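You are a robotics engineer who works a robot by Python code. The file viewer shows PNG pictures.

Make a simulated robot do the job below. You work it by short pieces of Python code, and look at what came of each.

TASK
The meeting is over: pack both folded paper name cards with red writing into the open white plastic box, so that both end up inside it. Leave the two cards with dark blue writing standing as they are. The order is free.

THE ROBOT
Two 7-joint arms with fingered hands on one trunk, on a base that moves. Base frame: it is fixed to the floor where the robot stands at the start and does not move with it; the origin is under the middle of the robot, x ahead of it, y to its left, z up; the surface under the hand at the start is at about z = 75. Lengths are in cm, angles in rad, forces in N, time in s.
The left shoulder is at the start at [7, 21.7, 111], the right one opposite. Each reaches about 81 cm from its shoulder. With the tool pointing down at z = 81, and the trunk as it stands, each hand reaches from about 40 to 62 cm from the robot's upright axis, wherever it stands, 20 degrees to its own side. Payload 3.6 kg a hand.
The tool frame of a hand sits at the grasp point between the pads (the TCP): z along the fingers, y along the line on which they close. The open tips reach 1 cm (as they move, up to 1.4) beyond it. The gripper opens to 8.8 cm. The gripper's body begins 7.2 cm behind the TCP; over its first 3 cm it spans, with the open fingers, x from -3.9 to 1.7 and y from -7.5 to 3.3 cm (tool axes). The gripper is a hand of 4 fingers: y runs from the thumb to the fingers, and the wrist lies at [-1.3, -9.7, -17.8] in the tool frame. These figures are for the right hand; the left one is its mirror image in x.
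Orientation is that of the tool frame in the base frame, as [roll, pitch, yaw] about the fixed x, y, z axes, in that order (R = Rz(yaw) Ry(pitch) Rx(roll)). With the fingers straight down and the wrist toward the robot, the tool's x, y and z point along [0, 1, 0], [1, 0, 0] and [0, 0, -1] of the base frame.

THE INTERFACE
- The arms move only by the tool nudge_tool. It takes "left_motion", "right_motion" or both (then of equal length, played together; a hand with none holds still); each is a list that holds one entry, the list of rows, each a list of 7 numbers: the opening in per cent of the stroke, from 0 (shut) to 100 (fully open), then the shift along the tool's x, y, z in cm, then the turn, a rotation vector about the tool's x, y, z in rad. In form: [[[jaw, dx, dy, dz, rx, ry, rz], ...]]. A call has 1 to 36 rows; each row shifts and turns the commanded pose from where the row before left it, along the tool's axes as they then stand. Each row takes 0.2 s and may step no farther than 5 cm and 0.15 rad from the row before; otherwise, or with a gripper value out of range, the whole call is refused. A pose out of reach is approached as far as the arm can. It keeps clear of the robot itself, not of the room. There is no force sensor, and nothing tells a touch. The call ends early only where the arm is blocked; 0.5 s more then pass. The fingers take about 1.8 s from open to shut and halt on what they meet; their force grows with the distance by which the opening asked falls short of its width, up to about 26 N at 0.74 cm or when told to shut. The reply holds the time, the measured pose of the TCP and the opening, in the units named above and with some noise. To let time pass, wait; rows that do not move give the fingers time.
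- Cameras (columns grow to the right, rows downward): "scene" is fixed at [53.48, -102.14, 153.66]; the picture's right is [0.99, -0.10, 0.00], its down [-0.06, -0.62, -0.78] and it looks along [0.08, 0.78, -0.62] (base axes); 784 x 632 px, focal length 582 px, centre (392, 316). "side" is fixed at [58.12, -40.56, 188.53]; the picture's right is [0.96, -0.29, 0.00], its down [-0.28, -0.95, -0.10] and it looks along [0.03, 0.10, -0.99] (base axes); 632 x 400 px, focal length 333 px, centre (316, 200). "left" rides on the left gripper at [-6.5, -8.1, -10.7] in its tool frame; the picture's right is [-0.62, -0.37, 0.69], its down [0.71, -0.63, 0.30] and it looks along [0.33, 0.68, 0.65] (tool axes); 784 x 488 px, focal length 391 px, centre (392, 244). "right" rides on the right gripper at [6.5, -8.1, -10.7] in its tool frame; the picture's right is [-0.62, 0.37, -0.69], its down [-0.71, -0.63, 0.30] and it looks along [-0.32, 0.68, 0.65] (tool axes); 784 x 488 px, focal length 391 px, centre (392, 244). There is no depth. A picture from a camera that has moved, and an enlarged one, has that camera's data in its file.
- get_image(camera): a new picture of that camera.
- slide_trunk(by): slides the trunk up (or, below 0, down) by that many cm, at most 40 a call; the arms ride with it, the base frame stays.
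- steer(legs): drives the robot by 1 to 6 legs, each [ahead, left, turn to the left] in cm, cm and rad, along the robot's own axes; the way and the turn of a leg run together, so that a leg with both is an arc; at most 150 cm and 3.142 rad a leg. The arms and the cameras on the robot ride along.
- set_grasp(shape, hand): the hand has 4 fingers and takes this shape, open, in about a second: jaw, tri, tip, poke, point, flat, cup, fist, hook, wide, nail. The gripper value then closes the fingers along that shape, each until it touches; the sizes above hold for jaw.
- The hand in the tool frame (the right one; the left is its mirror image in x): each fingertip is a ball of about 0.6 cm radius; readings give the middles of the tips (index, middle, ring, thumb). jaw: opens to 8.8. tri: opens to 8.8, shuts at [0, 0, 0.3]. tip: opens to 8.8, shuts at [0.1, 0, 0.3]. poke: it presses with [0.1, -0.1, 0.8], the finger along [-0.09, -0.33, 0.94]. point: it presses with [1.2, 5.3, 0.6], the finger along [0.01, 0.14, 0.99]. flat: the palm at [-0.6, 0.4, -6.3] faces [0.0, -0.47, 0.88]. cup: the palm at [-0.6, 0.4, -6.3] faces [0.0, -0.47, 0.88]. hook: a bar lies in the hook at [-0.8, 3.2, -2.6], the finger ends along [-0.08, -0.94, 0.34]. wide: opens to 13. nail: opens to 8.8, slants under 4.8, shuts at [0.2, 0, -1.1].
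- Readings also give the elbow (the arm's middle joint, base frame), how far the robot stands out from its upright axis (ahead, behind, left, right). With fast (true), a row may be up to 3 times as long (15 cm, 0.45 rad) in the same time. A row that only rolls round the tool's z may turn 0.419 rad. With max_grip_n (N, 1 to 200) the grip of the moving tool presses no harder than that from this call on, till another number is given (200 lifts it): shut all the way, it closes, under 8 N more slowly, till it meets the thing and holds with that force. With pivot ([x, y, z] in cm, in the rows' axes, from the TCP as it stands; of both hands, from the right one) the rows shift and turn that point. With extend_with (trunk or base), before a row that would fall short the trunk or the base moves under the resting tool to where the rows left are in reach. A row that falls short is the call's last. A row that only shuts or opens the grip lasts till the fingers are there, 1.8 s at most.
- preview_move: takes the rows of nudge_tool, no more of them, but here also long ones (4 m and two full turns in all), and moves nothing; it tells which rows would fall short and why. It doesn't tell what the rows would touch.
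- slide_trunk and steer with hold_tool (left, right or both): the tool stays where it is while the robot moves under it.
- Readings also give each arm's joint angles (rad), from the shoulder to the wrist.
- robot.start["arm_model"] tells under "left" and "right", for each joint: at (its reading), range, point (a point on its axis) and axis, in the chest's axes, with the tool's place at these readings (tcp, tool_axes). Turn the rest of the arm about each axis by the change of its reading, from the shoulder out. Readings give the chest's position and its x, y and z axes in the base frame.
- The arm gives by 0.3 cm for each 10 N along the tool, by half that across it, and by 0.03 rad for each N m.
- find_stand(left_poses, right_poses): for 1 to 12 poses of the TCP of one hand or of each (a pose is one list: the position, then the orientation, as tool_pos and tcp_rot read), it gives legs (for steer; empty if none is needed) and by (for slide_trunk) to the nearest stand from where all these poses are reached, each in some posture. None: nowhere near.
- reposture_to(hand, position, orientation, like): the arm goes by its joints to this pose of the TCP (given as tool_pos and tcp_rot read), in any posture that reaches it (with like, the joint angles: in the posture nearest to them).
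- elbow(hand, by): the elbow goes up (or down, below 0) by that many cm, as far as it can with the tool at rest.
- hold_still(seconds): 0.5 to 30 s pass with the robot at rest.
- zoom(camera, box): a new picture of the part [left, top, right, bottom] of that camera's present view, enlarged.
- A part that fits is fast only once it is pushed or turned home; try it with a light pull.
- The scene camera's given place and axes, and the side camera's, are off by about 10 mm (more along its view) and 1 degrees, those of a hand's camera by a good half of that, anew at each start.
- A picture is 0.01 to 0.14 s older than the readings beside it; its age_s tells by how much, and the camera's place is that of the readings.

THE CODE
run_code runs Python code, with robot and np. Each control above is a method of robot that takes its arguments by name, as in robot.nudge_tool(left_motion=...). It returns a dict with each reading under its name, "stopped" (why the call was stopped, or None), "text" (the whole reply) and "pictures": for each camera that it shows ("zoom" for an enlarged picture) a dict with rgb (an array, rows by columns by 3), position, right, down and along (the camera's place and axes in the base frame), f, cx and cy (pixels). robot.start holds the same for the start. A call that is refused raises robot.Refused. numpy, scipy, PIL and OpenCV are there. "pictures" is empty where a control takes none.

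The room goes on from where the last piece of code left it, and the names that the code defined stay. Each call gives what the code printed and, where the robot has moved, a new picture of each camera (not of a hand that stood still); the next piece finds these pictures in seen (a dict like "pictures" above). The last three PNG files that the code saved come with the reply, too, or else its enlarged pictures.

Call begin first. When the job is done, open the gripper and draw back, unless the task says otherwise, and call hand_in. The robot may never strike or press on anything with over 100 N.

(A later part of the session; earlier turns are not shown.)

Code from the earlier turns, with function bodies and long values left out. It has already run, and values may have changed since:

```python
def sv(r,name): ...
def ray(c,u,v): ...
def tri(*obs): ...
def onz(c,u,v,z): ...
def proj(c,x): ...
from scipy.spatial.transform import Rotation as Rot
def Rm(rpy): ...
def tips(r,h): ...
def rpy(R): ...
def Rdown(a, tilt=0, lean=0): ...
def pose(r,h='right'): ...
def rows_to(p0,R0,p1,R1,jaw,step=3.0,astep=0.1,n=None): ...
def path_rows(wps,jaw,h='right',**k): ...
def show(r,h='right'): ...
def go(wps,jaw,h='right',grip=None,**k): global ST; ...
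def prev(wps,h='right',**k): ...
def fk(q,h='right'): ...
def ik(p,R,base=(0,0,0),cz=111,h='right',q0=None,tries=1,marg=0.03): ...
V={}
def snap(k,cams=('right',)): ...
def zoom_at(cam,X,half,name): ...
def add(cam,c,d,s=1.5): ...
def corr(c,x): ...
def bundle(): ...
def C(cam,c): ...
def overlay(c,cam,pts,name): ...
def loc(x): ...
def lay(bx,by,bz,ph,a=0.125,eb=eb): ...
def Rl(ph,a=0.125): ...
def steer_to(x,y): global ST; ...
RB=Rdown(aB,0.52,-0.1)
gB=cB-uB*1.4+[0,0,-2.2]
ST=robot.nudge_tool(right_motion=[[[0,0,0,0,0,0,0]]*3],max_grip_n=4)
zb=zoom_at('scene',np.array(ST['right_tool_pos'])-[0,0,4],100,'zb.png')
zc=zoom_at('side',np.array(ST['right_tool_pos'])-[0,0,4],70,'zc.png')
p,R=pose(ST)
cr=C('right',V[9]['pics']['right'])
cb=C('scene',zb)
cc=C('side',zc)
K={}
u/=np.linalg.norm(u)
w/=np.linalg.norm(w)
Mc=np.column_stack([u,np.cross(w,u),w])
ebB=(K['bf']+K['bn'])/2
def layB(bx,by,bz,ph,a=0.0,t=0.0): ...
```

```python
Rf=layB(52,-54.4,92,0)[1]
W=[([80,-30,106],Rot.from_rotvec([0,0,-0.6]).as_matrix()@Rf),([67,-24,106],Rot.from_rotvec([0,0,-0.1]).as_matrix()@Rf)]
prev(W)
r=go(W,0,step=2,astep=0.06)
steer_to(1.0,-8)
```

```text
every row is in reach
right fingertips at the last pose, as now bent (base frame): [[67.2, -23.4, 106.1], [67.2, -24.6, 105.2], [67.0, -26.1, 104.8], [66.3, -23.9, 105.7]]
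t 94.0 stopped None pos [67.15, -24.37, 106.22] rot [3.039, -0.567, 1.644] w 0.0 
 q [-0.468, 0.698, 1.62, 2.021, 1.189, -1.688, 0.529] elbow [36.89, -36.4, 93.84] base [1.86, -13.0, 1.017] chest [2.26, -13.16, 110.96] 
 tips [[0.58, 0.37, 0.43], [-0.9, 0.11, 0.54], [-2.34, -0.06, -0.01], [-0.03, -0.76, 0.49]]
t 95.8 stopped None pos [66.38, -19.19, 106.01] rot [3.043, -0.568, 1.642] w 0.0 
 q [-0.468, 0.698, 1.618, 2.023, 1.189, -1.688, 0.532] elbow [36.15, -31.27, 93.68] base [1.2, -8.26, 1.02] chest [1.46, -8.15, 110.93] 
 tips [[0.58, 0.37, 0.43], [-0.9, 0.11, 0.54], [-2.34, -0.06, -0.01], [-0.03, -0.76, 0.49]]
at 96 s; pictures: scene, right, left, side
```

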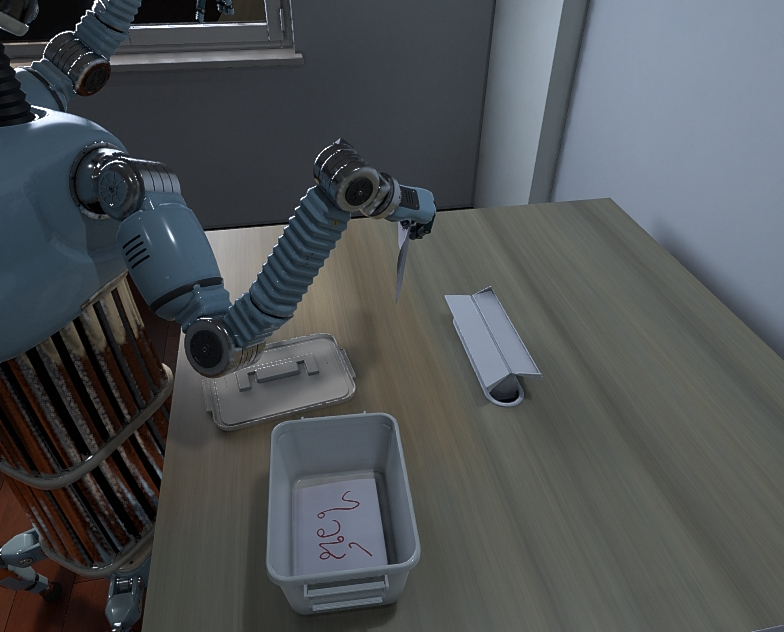

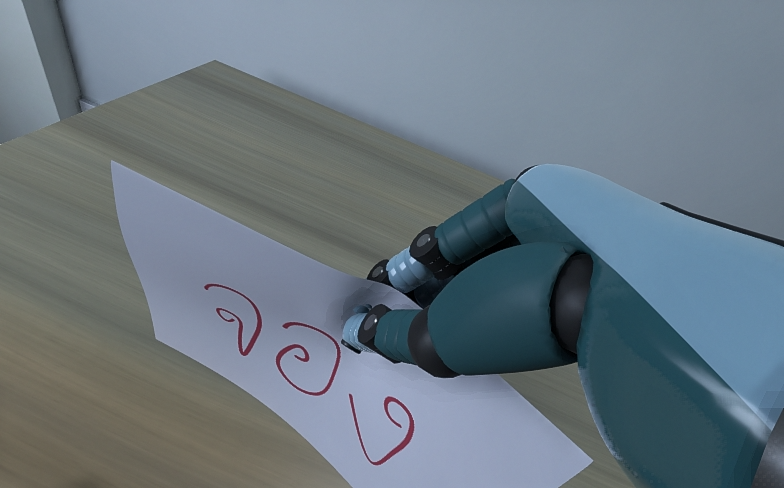

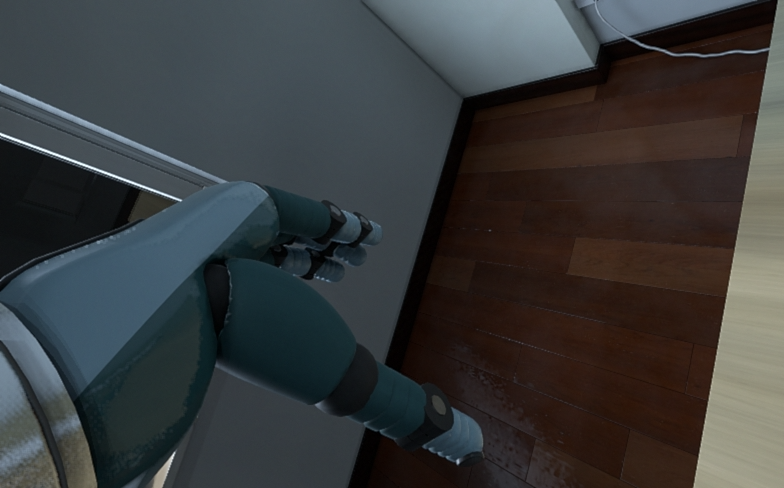

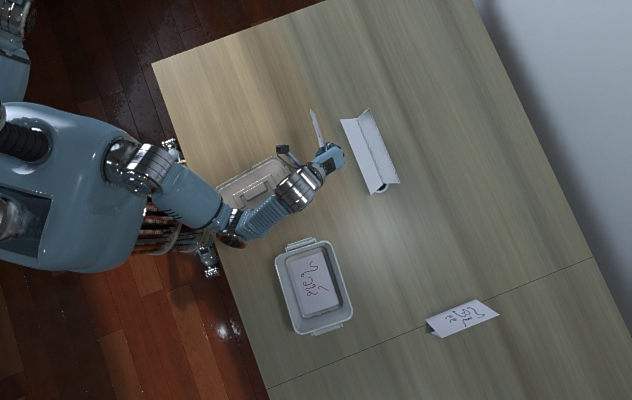

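```python
p,R=pose(ST)
r=go([([66,-29,107],R)],0,step=2)
ST=robot.elbow(hand='right',by=9);show(ST)
ST=robot.steer(legs=[[0,0,-0.5]],hold_tool='right');show(ST)
if not ST['stopped']:
    ST=robot.steer(legs=[[0,0,-float(ST['robot x, y, heading'][2])]],hold_tool='right');show(ST)
```

```text
t 97.2 stopped None pos [65.84, -28.74, 107.29] rot [3.042, -0.566, 1.643] w 0.0 
 q [-0.578, 0.73, 1.868, 1.796, 1.288, -1.765, 0.314] elbow [35.14, -33.77, 95.76] base [1.42, -7.85, 1.023] chest [1.45, -8.15, 110.9] 
 tips [[0.58, 0.37, 0.43], [-0.9, 0.11, 0.54], [-2.34, -0.06, -0.01], [-0.03, -0.76, 0.49]]
t 98.5 stopped None pos [65.7, -28.77, 107.35] rot [3.041, -0.567, 1.643] w 0.0 
 q [-1.138, 0.578, 1.892, 1.799, 1.676, -1.356, 0.347] elbow [28.25, -39.63, 102.8] base [1.42, -7.85, 1.023] chest [1.32, -8.27, 111.24] 
 tips [[0.58, 0.37, 0.43], [-0.9, 0.11, 0.54], [-2.34, -0.06, -0.01], [-0.03, -0.76, 0.49]]
t 103.7 stopped None pos [66.08, -28.35, 107.36] rot [3.045, -0.565, 1.648] w 0.0 
 q [-1.14, 1.243, 1.538, 1.826, 1.667, -1.08, 0.59] elbow [27.48, -49.33, 108.68] base [1.07, -8.03, 0.53] chest [1.46, -8.09, 110.88] 
 tips [[0.58, 0.37, 0.43], [-0.9, 0.11, 0.54], [-2.34, -0.06, -0.01], [-0.03, -0.76, 0.49]]
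t 109.3 stopped None pos [65.83, -29.44, 107.21] rot [3.042, -0.565, 1.638] w 0.0 
 q [-1.18, 2.176, 1.299, 1.45, 1.946, -0.763, 0.543] elbow [25.07, -51.55, 117.56] base [1.38, -8.29, -0.013] chest [1.6, -8.12, 111.33] 
 tips [[0.58, 0.37, 0.43], [-0.9, 0.11, 0.54], [-2.34, -0.06, -0.01], [-0.03, -0.76, 0.49]]
at 109 s; pictures: scene, right, left, side
```

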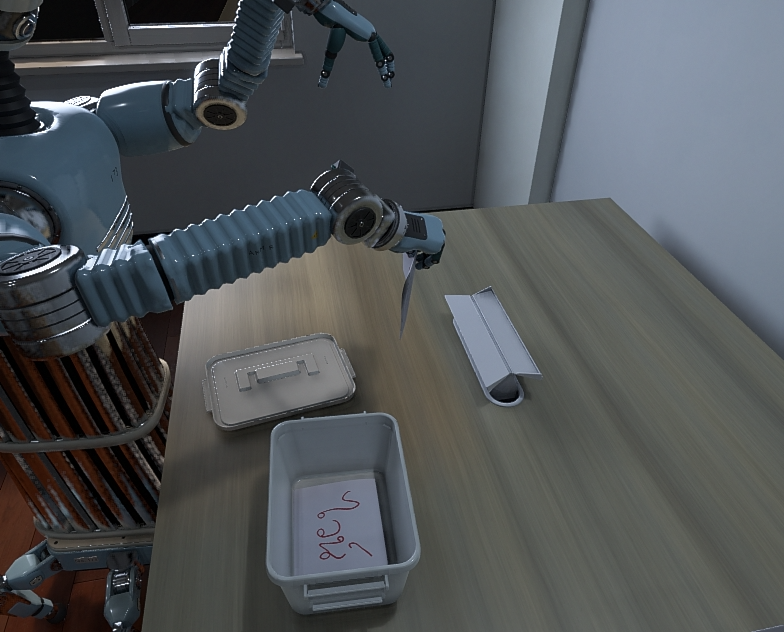

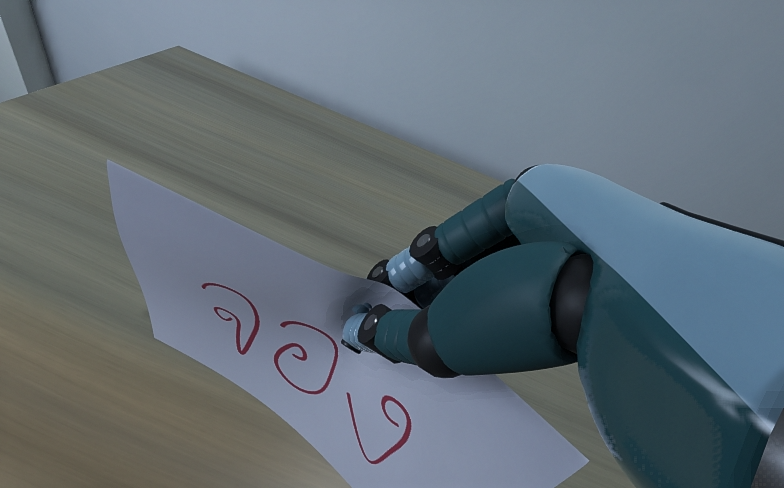

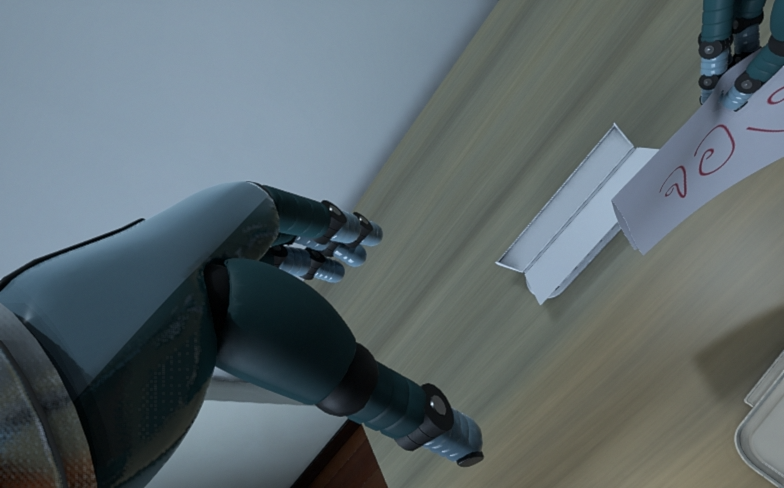

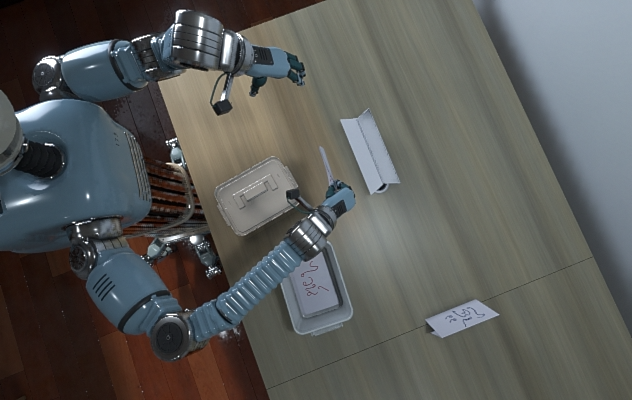

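```python
steer_to(1.3,-14)
W=[layB(52,-54.4,92,0),layB(50,-54.4,89.5,0.35),layB(48.5,-54.4,85,0.5),layB(46.5,-54.4,80,0.58),layB(46.5,-54.4,77,0.6)]
prev(W)
```

```text
t 111.3 stopped None pos [65.86, -34.92, 107.2] rot [3.043, -0.564, 1.64] w 0.0 
 q [-1.18, 2.175, 1.299, 1.45, 1.946, -0.763, 0.543] elbow [25.0, -57.34, 117.37] base [1.52, -14.32, -0.011] chest [1.35, -13.88, 111.27] 
 tips [[0.58, 0.37, 0.43], [-0.9, 0.11, 0.54], [-2.34, -0.06, -0.01], [-0.03, -0.76, 0.49]]
right hand would fall short: row 18, 19 (row 18: joint 1, 5 at its end (1 is at the shoulder); short by 0.5 cm and 0.0 rad; another posture of the arm reaches the last pose; with extend_with the robot looks for a place from which the rows are in reach)
right fingertips at the last pose, as now bent (base frame): [[54.0, -55.4, 85.0], [53.6, -56.6, 84.2], [53.3, -58.1, 83.9], [53.0, -56.0, 85.1]]
at 111 s; pictures: scene, right, left, side
```

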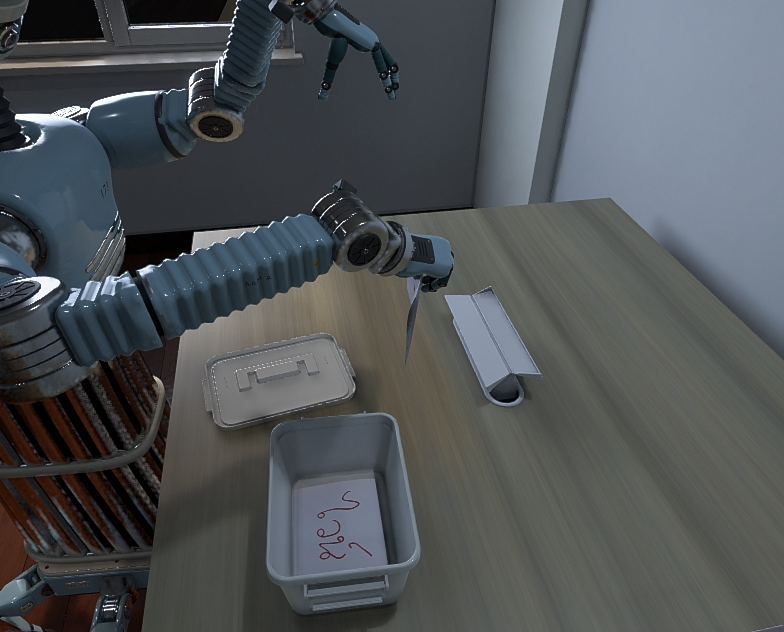

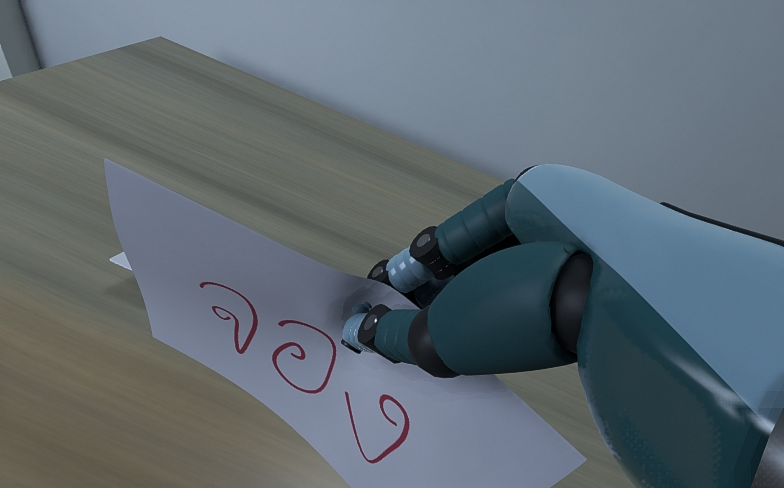

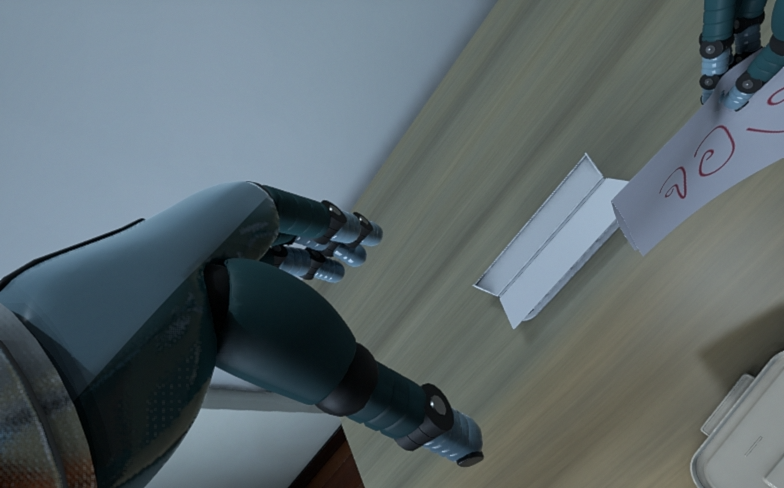

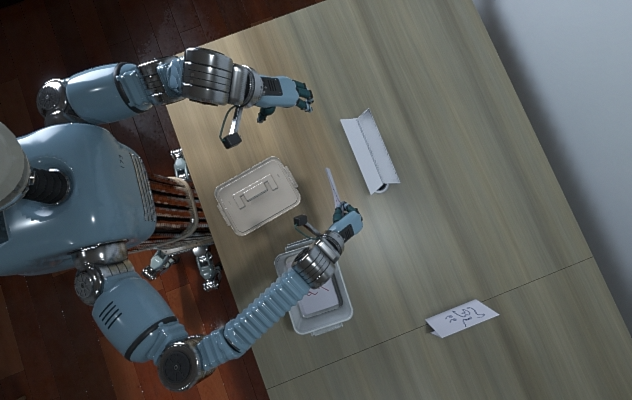

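```python
pH,RH=layB(52.5,-54.4,97,0.0)
r=go([(pH,RH)],0,step=2,astep=0.06)
base=ST['robot x, y, heading']
e,q,el=ik(pH,RH,base=base,q0=[0.9,1.3,-0.6,1.5,1.9,-1.2,0]);print(e,q,el)
q0=np.array(ST['right_joint angles'])
print(np.round([fk(q0+(q-q0)*s)[0]+[base[0],base[1],111] for s in np.linspace(0,1,9)],1))
```

```text
t 114.4 stopped None pos [54.26, -56.06, 107.97] rot [3.041, -0.572, 1.736] w 0.0 
 q [-0.808, 1.698, 1.009, 1.412, 2.269, -1.124, -0.082] elbow [12.97, -62.86, 114.26] base [1.17, -13.99, -0.011] chest [1.4, -13.94, 111.39] 
 tips [[0.58, 0.37, 0.43], [-0.9, 0.11, 0.54], [-2.34, -0.06, -0.01], [-0.03, -0.76, 0.49]]
0.0 [ 0.96  1.37 -0.53  1.4   1.98 -1.29  0.02] [ 14.8 -62.7 109.1]
[[ 54.4 -55.5 107.4]
 [ 53.3 -57.8 107.8]
 [ 52.4 -59.6 107.8]
 [ 51.8 -60.6 107.6]
 [ 51.7 -60.8 107.2]
 [ 52.  -60.3 106.9]
 [ 52.6 -59.2 106.9]
 [ 53.5 -57.6 107.2]
 [ 54.5 -55.7 108.1]]
at 114 s; pictures: scene, right, side
```

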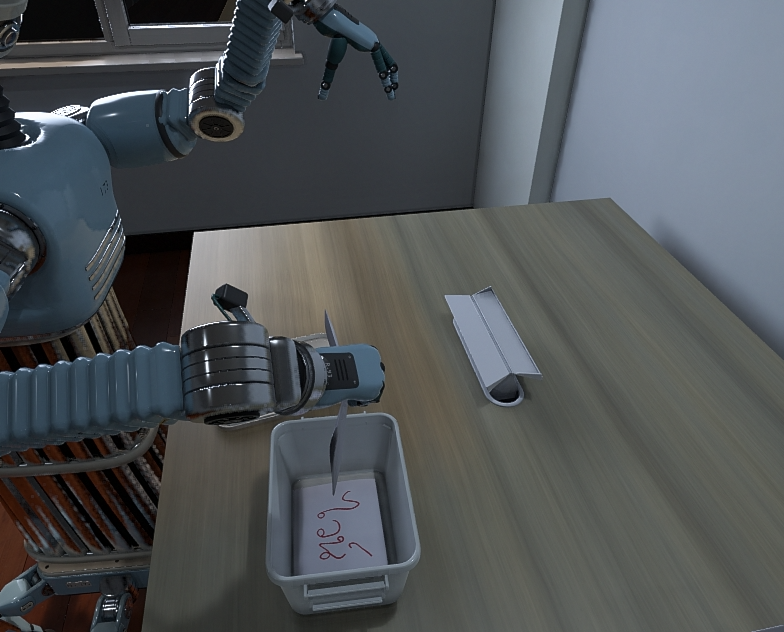

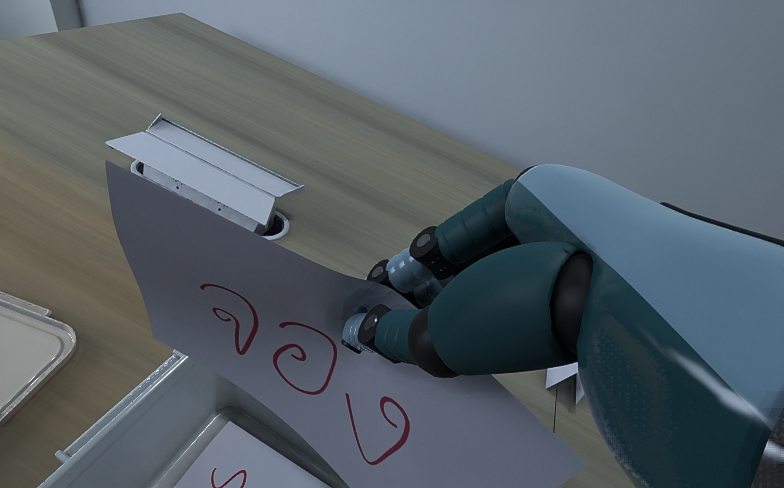

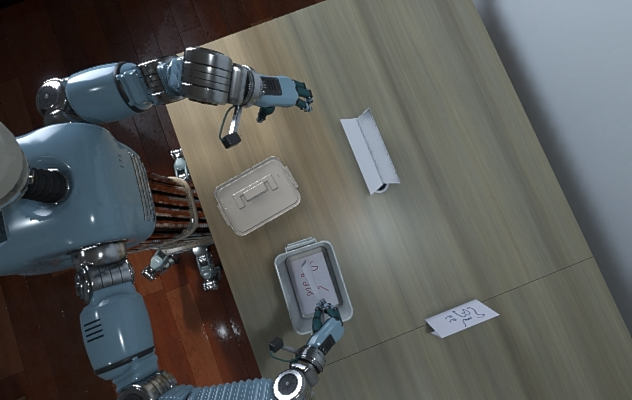

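```python
ST=robot.reposture_to(hand='right',position=[float(v) for v in pH],orientation=[float(v) for v in rpy(RH)],like=[float(v) for v in q]);show(ST)
prev(W)
r=go(W[:2],0,step=1.5,astep=0.06)
snap(10)
zb=zoom_at('scene',[52,-54,88],130,'zb.png')
zc=zoom_at('side',[52,-54,88],85,'zc.png')
```

```text
t 118.5 stopped None pos [54.03, -56.09, 107.97] rot [3.035, -0.572, 1.739] w 0.0 
 q [-1.18, 1.693, 1.471, 1.395, 2.19, -1.192, -0.033] elbow [13.85, -62.85, 112.03] base [1.17, -14.0, -0.011] chest [1.33, -13.91, 109.83] 
 tips [[0.58, 0.37, 0.43], [-0.9, 0.11, 0.54], [-2.34, -0.06, -0.01], [-0.03, -0.76, 0.49]]
right hand would fall short: row 12 (row 12: joint 1, 5 at its end (1 is at the shoulder); short by 0.8 cm and 0.0 rad; another posture of the arm reaches the last pose; with extend_with the robot looks for a place from which the rows are in reach)
right fingertips at the last pose, as now bent (base frame): [[54.1, -55.5, 84.9], [53.7, -56.7, 84.1], [53.4, -58.2, 83.9], [53.2, -56.1, 85.1]]
t 121.1 stopped None pos [55.25, -56.09, 99.08] rot [-2.824, -0.586, 1.506] w 0.0 
 q [-1.031, 1.939, 0.925, 1.145, 2.412, -1.244, -0.089] elbow [19.17, -60.95, 115.58] base [1.17, -14.0, -0.011] chest [1.37, -13.93, 111.02] 
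 tips [[0.58, 0.37, 0.43], [-0.9, 0.11, 0.54], [-2.34, -0.06, -0.01], [-0.03, -0.76, 0.49]]
at 121 s; pictures: scene, right, side, zb.png, zc.png
```

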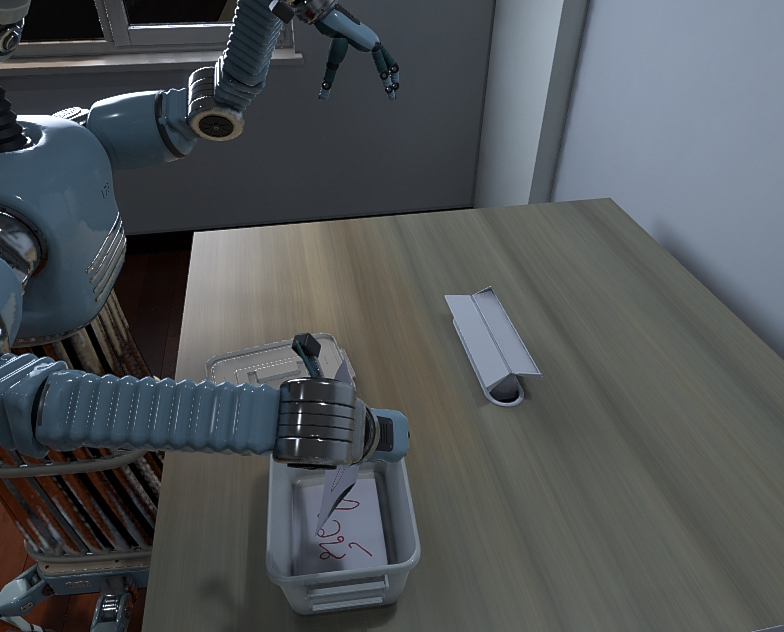

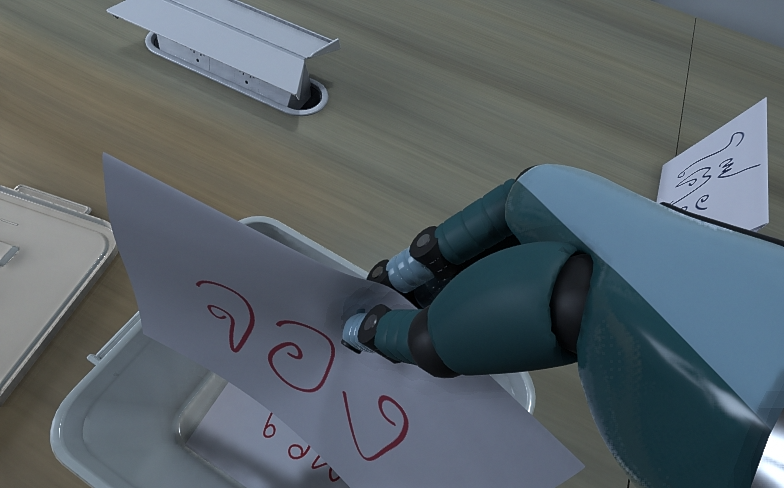

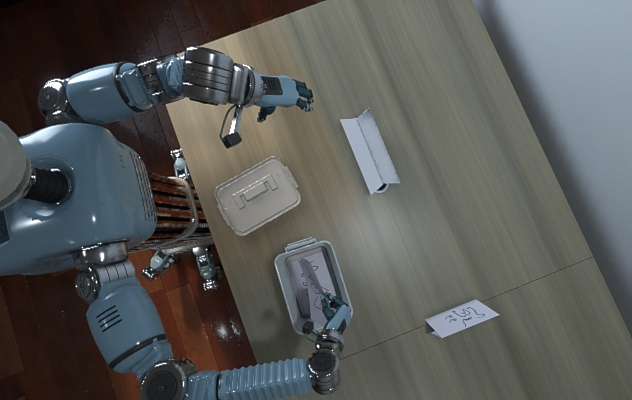

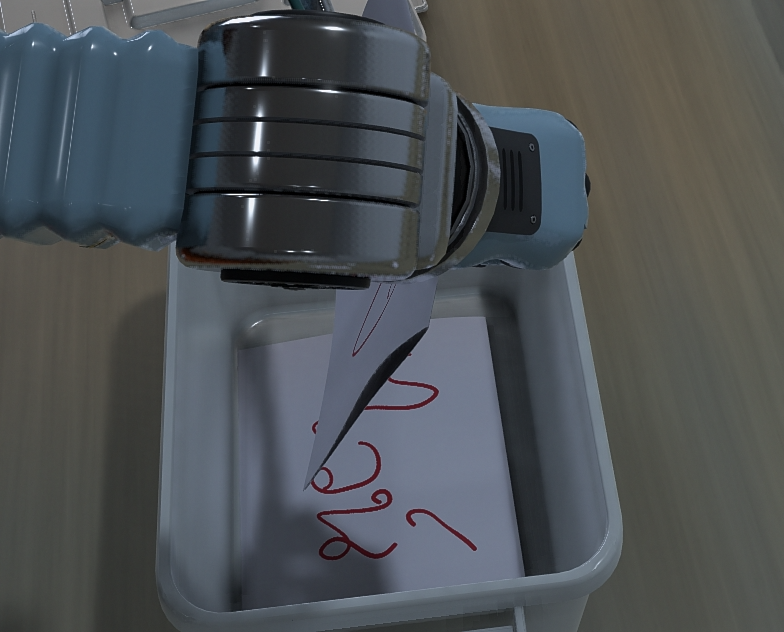

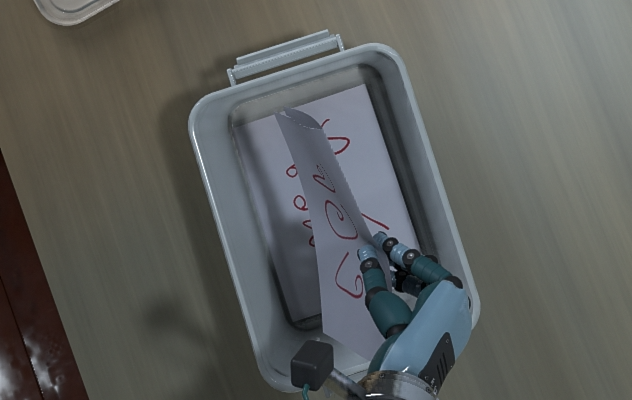

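```python
r=go([(pH+[0,0,1],RH)],0,step=1.5,astep=0.06)
base=ST['robot x, y, heading']
pT=np.array([61,-40,109.])
e,q,el=ik(pT,RH,base=base,q0=[1.0,0.7,-0.4,1.6,1.3,-1.4,0.3]);print(e,q,el)
q0=np.array(ST['right_joint angles'])
path=np.round([fk(q0+(q-q0)*s)[0]+[base[0],base[1],111] for s in np.linspace(0,1,9)],1);print(path)
if e<0.1 and path[:,2].min()>103:
    ST=robot.reposture_to(hand='right',position=[float(v) for v in pT],orientation=[float(v) for v in rpy(RH)],like=[float(v) for v in q]);show(ST)
    prev(W)
```

```text
t 123.4 stopped None pos [53.88, -56.2, 109.01] rot [3.034, -0.568, 1.737] w 0.0 
 q [-0.714, 1.707, 0.941, 1.401, 2.276, -1.145, -0.075] elbow [13.22, -63.01, 114.42] base [1.17, -14.0, -0.011] chest [1.35, -13.94, 111.02] 
 tips [[0.58, 0.37, 0.43], [-0.9, 0.11, 0.54], [-2.34, -0.06, -0.01], [-0.03, -0.76, 0.49]]
0.0 [ 0.99  0.79 -0.31  1.52  1.34 -1.44  0.41] [ 26.  -55.1 102.3]
[[ 54.2 -55.8 108.9]
 [ 52.1 -59.9 107.9]
 [ 50.9 -62.1 106. ]
 [ 50.8 -62.2 103.9]
 [ 52.1 -60.4 102.1]
 [ 54.3 -56.9 101.5]
 [ 57.  -51.8 102.4]
 [ 59.6 -45.8 104.9]
 [ 61.4 -39.2 108.9]]
at 123 s; pictures: scene, right, side
```

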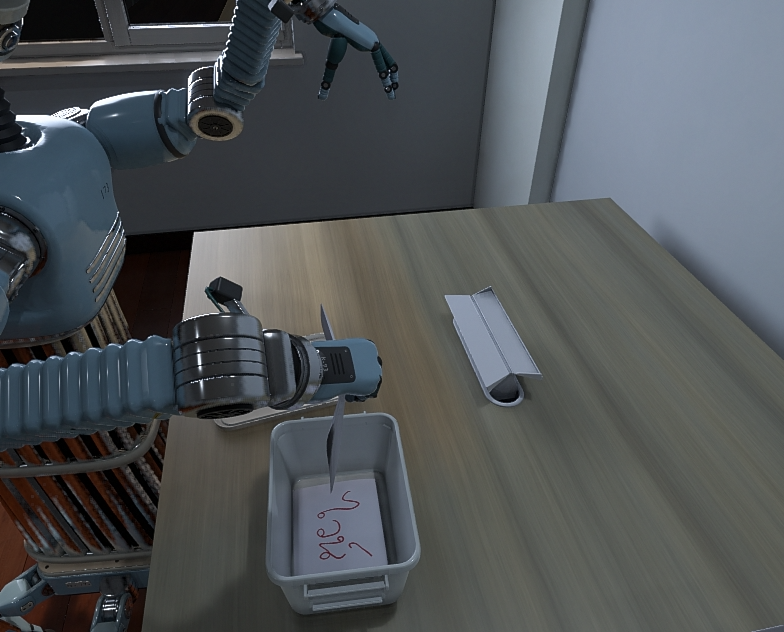

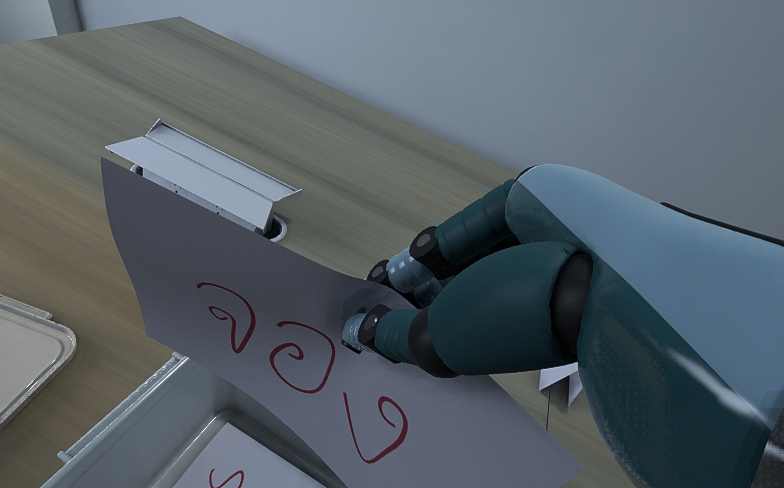

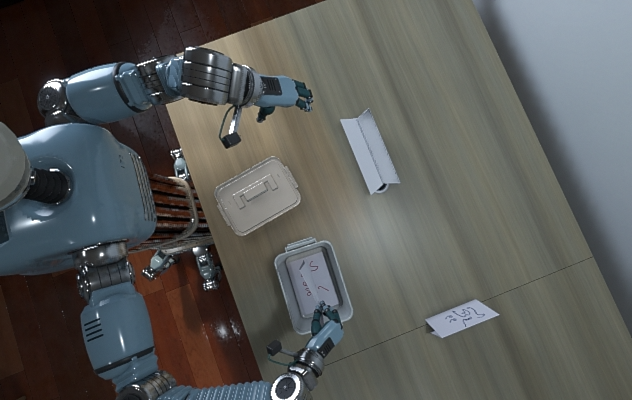

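```python
r=go([(pH+[0,0,5],RH)],0,step=1.5,astep=0.06)
pT=np.array([61,-44,113.])
e,q,el=ik(pT,RH,base=base,q0=[1.2,0.9,-0.5,1.5,1.4,-1.4,0.3]);print(e,q,el)
q0=np.array(ST['right_joint angles'])
path=np.round([fk(q0+(q-q0)*s)[0]+[base[0],base[1],111] for s in np.linspace(0,1,9)],1);print(path)
if e<0.1 and path[:,2].min()>103:
    ST=robot.reposture_to(hand='right',position=[float(v) for v in pT],orientation=[float(v) for v in rpy(RH)],like=[float(v) for v in q]);show(ST)
    prev(W)
```

```text
t 124.4 stopped None pos [54.02, -56.13, 112.76] rot [3.034, -0.568, 1.737] w 0.0 
 q [-0.667, 1.765, 0.958, 1.344, 2.286, -1.21, -0.037] elbow [13.96, -62.63, 115.87] base [1.17, -14.0, -0.011] chest [1.39, -13.94, 111.01] 
 tips [[0.58, 0.37, 0.43], [-0.9, 0.11, 0.54], [-2.34, -0.06, -0.01], [-0.03, -0.76, 0.49]]
0.0 [ 1.19  0.9  -0.46  1.37  1.5  -1.45  0.34] [ 25.6 -56.9 106.6]
[[ 54.2 -55.6 112.6]
 [ 52.1 -60.4 112. ]
 [ 50.7 -63.3 110.4]
 [ 50.6 -64.1 108.3]
 [ 51.8 -62.9 106.6]
 [ 54.1 -59.8 105.9]
 [ 56.9 -55.1 106.7]
 [ 59.5 -49.5 109.1]
 [ 61.4 -43.4 113. ]]
t 129.4 stopped None pos [61.09, -43.9, 112.92] rot [3.035, -0.57, 1.737] w 0.0 
 q [-1.18, 2.009, 1.539, 1.356, 2.073, -1.105, 0.264] elbow [21.36, -59.77, 114.99] base [1.17, -14.0, -0.011] chest [1.31, -13.87, 109.6] 
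 tips [[0.58, 0.37, 0.43], [-0.9, 0.11, 0.54], [-2.34, -0.06, -0.01], [-0.03, -0.76, 0.49]]
right hand would fall short: row 16 (row 16: joint 1, 5 at its end (1 is at the shoulder); short by 0.4 cm and 0.0 rad; another posture of the arm reaches the last pose; with extend_with the robot looks for a place from which the rows are in reach)
right fingertips at the last pose, as now bent (base frame): [[54.0, -55.5, 85.1], [53.6, -56.7, 84.3], [53.3, -58.2, 84.0], [53.0, -56.1, 85.3]]
at 129 s; pictures: scene, right, side
```

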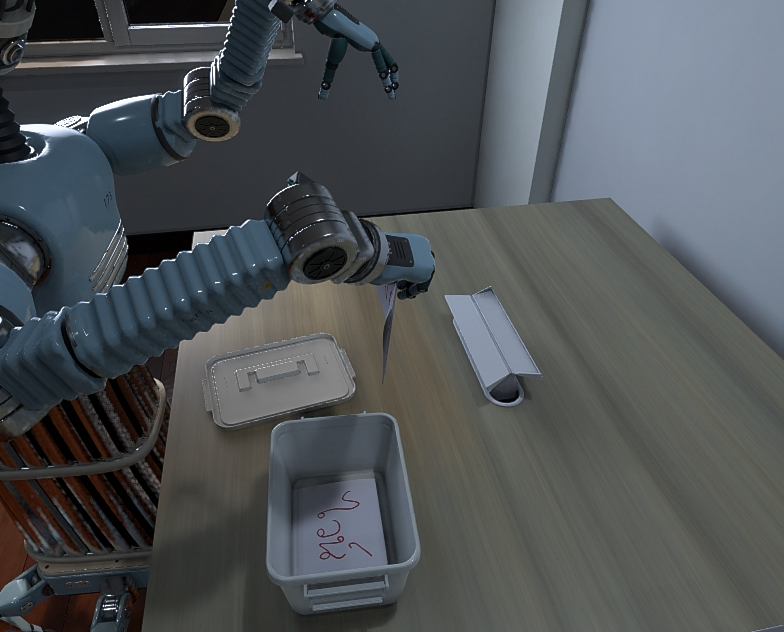

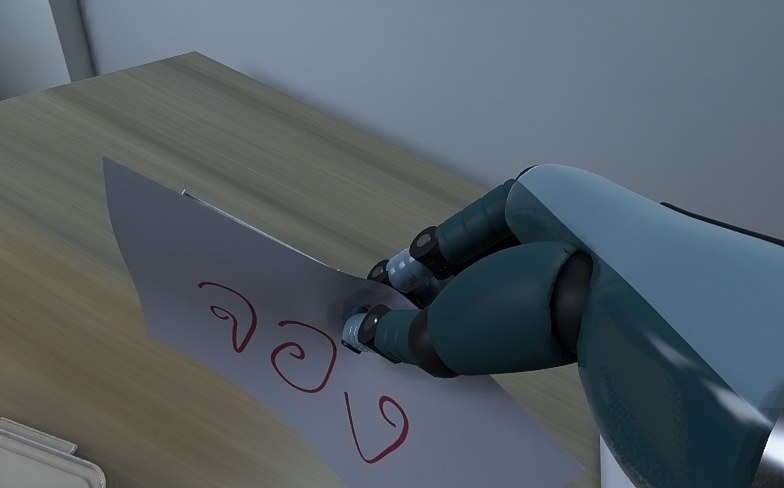

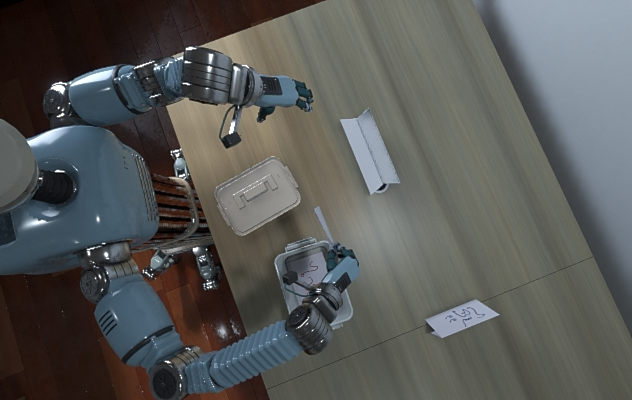

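```python
r=go([([53,-54,109],RH),([42,-54,106],RH)],0,step=2,astep=0.06)
ST=robot.elbow(hand='right',by=-14);show(ST)
prev(W)
```

```text
t 132.6 stopped None pos [41.91, -54.2, 106.0] rot [3.035, -0.568, 1.735] w 0.0 
 q [-0.73, 1.204, 1.204, 1.906, 1.993, -1.335, 0.122] elbow [3.83, -62.51, 104.29] base [1.17, -14.0, -0.011] chest [1.42, -13.93, 110.7] 
 tips [[0.58, 0.37, 0.43], [-0.9, 0.11, 0.54], [-2.34, -0.06, -0.01], [-0.03, -0.76, 0.49]]
t 134.8 stopped None pos [41.88, -54.22, 106.01] rot [3.035, -0.568, 1.735] w 0.0 
 q [0.328, 0.754, 0.71, 1.901, 1.454, -1.939, 0.218] elbow [16.19, -56.45, 92.82] base [1.17, -14.0, -0.011] chest [1.39, -13.87, 110.23] 
 tips [[0.58, 0.37, 0.43], [-0.9, 0.11, 0.54], [-2.34, -0.06, -0.01], [-0.03, -0.76, 0.49]]
every row is in reach
right fingertips at the last pose, as now bent (base frame): [[54.1, -55.2, 85.1], [53.7, -56.4, 84.3], [53.4, -57.9, 84.0], [53.1, -55.8, 85.2]]
at 135 s; pictures: scene, right, side
```

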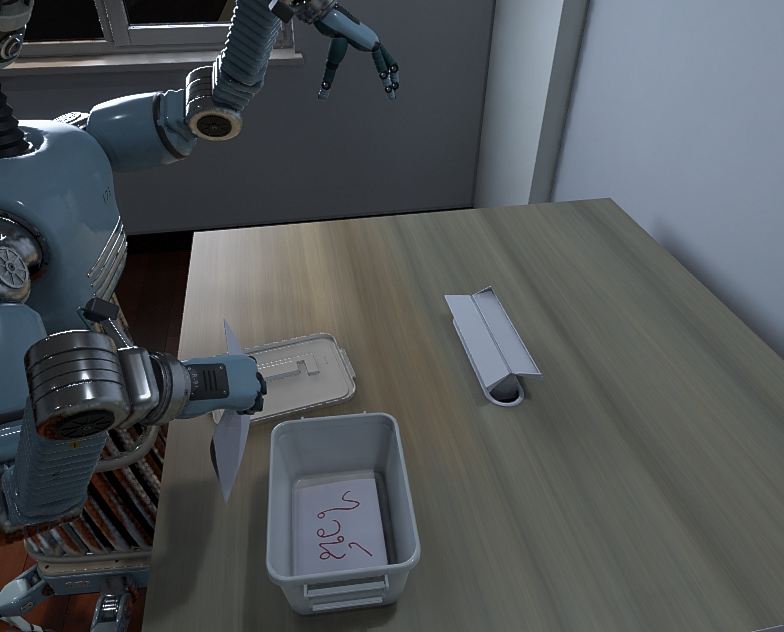

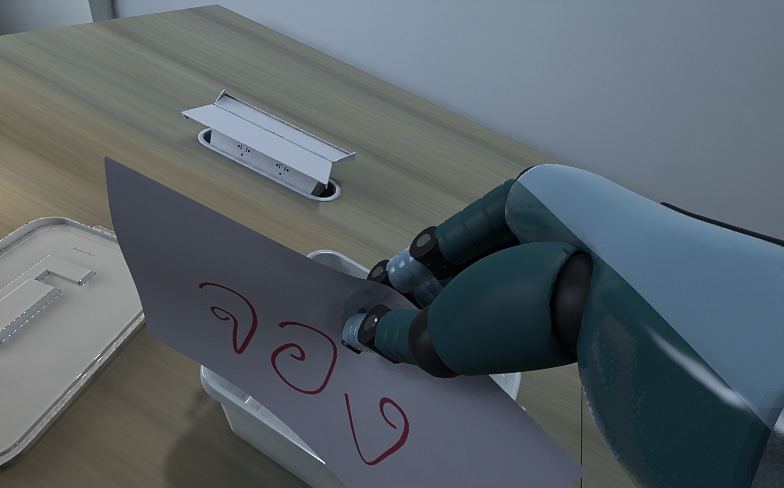

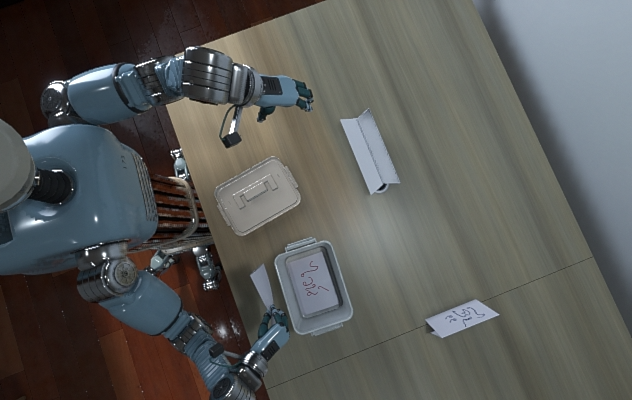

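```python
r=go(W[:2],0,step=1.5,astep=0.06)
snap(11)
zb=zoom_at('scene',[52,-54,88],130,'zb.png')
zc=zoom_at('side',[52,-54,88],85,'zc.png')
```

```text
t 138.3 stopped None pos [55.14, -56.18, 99.19] rot [-2.823, -0.591, 1.506] w 0.0 
 q [0.866, 0.908, -0.133, 1.15, 1.396, -1.766, 0.094] elbow [22.82, -57.65, 101.86] base [1.17, -14.0, -0.011] chest [1.39, -13.95, 111.08] 
 tips [[0.58, 0.37, 0.43], [-0.9, 0.11, 0.54], [-2.34, -0.06, -0.01], [-0.03, -0.76, 0.49]]
at 138 s; pictures: scene, right, side, zb.png, zc.png
```

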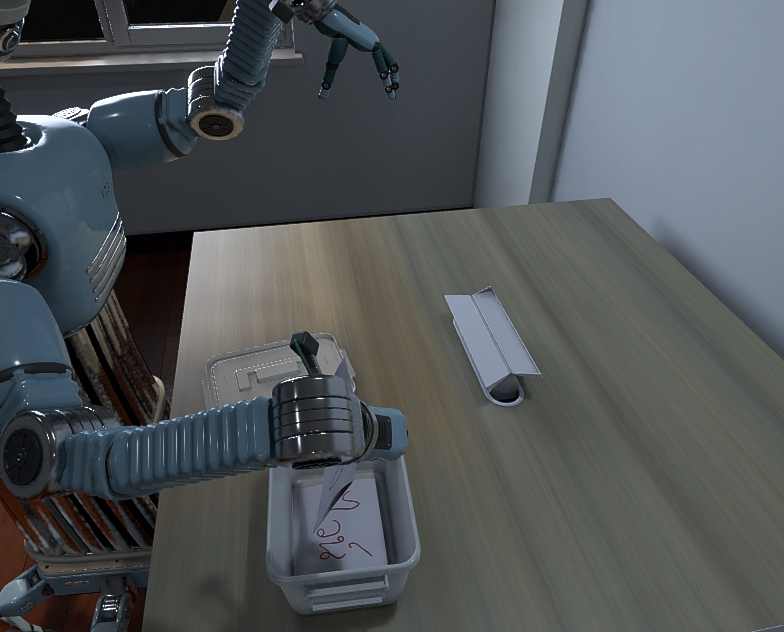

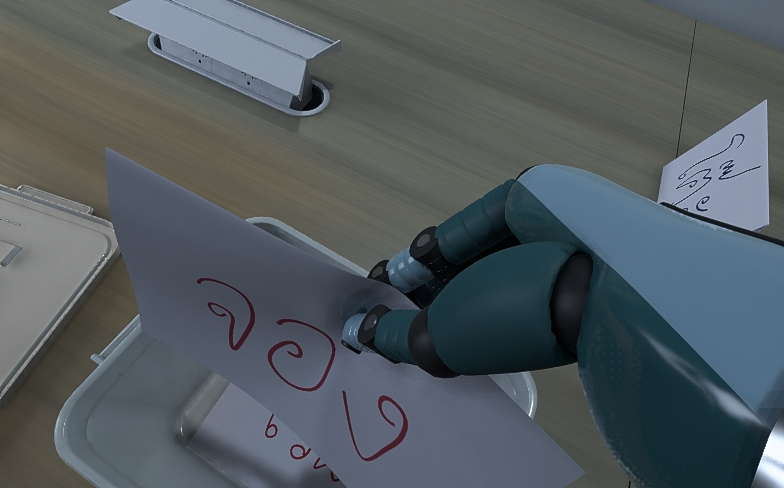

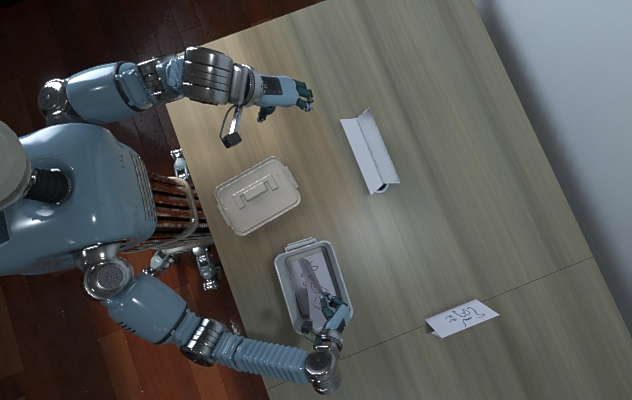

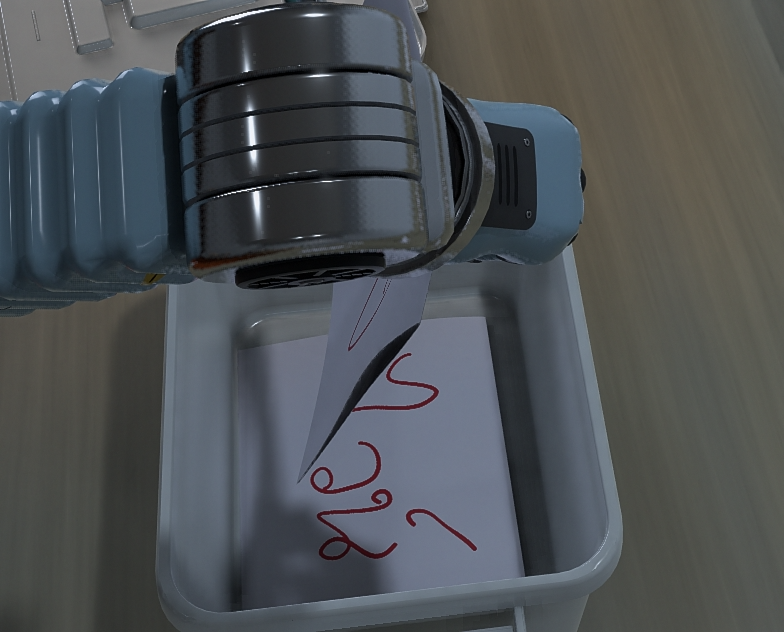

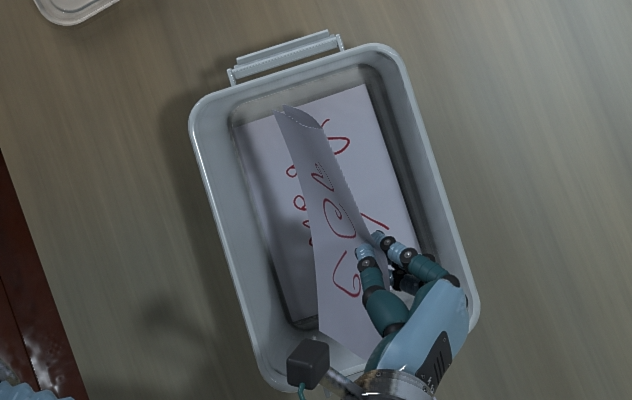

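```python
p,R=pose(ST)
cr=C('right',V[11]['pics']['right']);cb=C('scene',zb);cc=C('side',zc)
for n,o in dict(rf=[(cr,107,148),(cc,322,128)],bf=[(cr,142,329),(cc,274,111)],rn=[(cr,584,470),(cb,419,324)],bn=[(cb,298,484),(cc,319,331)]).items():
    x,e=tri(*o);K[n]=loc(x);print(n,x,e,loc(x))
print('A corners',tri((cb,240,349),(cc,233,126)),tri((cb,486,317),(cc,365,85)))
ebB=(K['bf']+K['bn'])/2
for args in [(49,-54.4,85,0.5),(47,-54.4,81,0.55),(46.6,-54.4,77.2,0.55)]:
    pp,RR=layB(*args)
    print(args,pp.round(1),{k:(pp+RR@v).round(1) for k,v in K.items()},'knuckles',(pp+RR@[-2.5,3.66,-6.6]).round(1),(pp+RR@[0.8,3.5,-6.6]).round(1))
```

```text
rf [ 54.15 -46.49 102.89] [0.1 0.1] [10.04 -0.82  2.67]
bf [ 50.37 -44.98  91.13] [0.02 0.02] [ 4.53 -1.22 13.82]
rn [ 54.02 -63.86 100.88] [0.19 0.19] [-5.48 -2.38 -5.23]
bn [ 48.82 -62.53  89.32] [0.02 0.02] [-11.1   -4.21   6.06]
A corners (array([ 45.21, -45.99,  75.46]), array([0.05, 0.05])) (array([ 57.91, -45.87,  76.13]), array([0.02, 0.02]))
(49, -54.4, 85, 0.5) [ 55.8 -56.8  93.1] {'rf': array([ 55.4, -47.1,  96.8]), 'bf': array([ 49.9, -45.6,  85.8]), 'rn': array([ 54.9, -64.5,  94.9]), 'bn': array([ 48.1, -63.2,  84.2])} knuckles [ 61.3 -62.1  95.2] [ 61.6 -59.4  97. ]
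(47, -54.4, 81, 0.55) [ 54.2 -56.8  88.7] {'rf': array([ 53.9, -47.1,  92.5]), 'bf': array([ 48. , -45.6,  81.7]), 'rn': array([ 53.4, -64.5,  90.6]), 'bn': array([ 46. , -63.2,  80.3])} knuckles [ 59.8 -62.1  90.5] [ 60.2 -59.4  92.4]
(46.6, -54.4, 77.2, 0.55) [ 53.8 -56.8  84.9] {'rf': array([ 53.5, -47.1,  88.7]), 'bf': array([ 47.6, -45.6,  77.9]), 'rn': array([ 53. , -64.5,  86.8]), 'bn': array([ 45.6, -63.2,  76.5])} knuckles [ 59.4 -62.1  86.7] [ 59.8 -59.4  88.6]
at 138 s; pictures: none, as the robot has not moved
```

```python
Wf=[layB(49,-54.3,85,0.5,a=0.04,t=0.02),layB(47,-54.2,81,0.56,a=0.05,t=0.03),layB(46.6,-54.2,77.0,0.58,a=0.05,t=0.03)]
pp,RR=Wf[-1]
print(pp.round(1),{k:(pp+RR@v).round(1) for k,v in K.items()})
for l in [(-3.9,3.3,-6.6),(-3.9,0,-7),(-3.9,-2,-10),(-4.5,-4.5,-12),(-3,4.5,-2.7),(1,4.5,-2.7)]: print(l,(pp+RR@np.array(l)).round(1))
prev(Wf)
r=go(Wf[:2],0,step=1.2,astep=0.05)
zb=zoom_at('scene',[52,-54,86],130,'zb.png')
zc=zoom_at('side',[52,-54,88],85,'zc.png')
```

```text
[ 54.1 -56.8  84.4] {'rf': array([ 53.7, -47.3,  88.7]), 'bf': array([ 47.4, -45.5,  78.1]), 'rn': array([ 53.5, -64.6,  85.9]), 'bn': array([ 45.8, -62.9,  75.9])}
(-3.9, 3.3, -6.6) [ 59.4 -63.2  85.1]
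(-3.9, 0, -7) [ 56.7 -64.   86.9]
(-3.9, -2, -10) [ 56.3 -66.   89.9]
(-4.5, -4.5, -12) [ 55. -68.  92.]
(-3, 4.5, -2.7) [ 58.8 -60.1  82.4]
(1, 4.5, -2.7) [ 59.4 -56.8  84.7]
every row is in reach
right fingertips at the last pose, as now bent (base frame): [[54.4, -56.0, 84.4], [54.0, -57.1, 83.5], [53.8, -58.6, 83.2], [53.4, -56.6, 84.5]]
t 140.9 stopped None pos [54.2, -56.64, 88.58] rot [-2.575, -0.605, 1.395] w 0.0 
 q [0.843, 0.827, -0.225, 0.888, 1.339, -1.765, -0.045] elbow [24.38, -55.81, 100.68] base [1.17, -14.0, -0.011] chest [1.38, -13.94, 111.08] 
 tips [[0.58, 0.37, 0.43], [-0.9, 0.11, 0.54], [-2.34, -0.06, -0.01], [-0.03, -0.76, 0.49]]
at 141 s; pictures: scene, right, side, zb.png, zc.png
```

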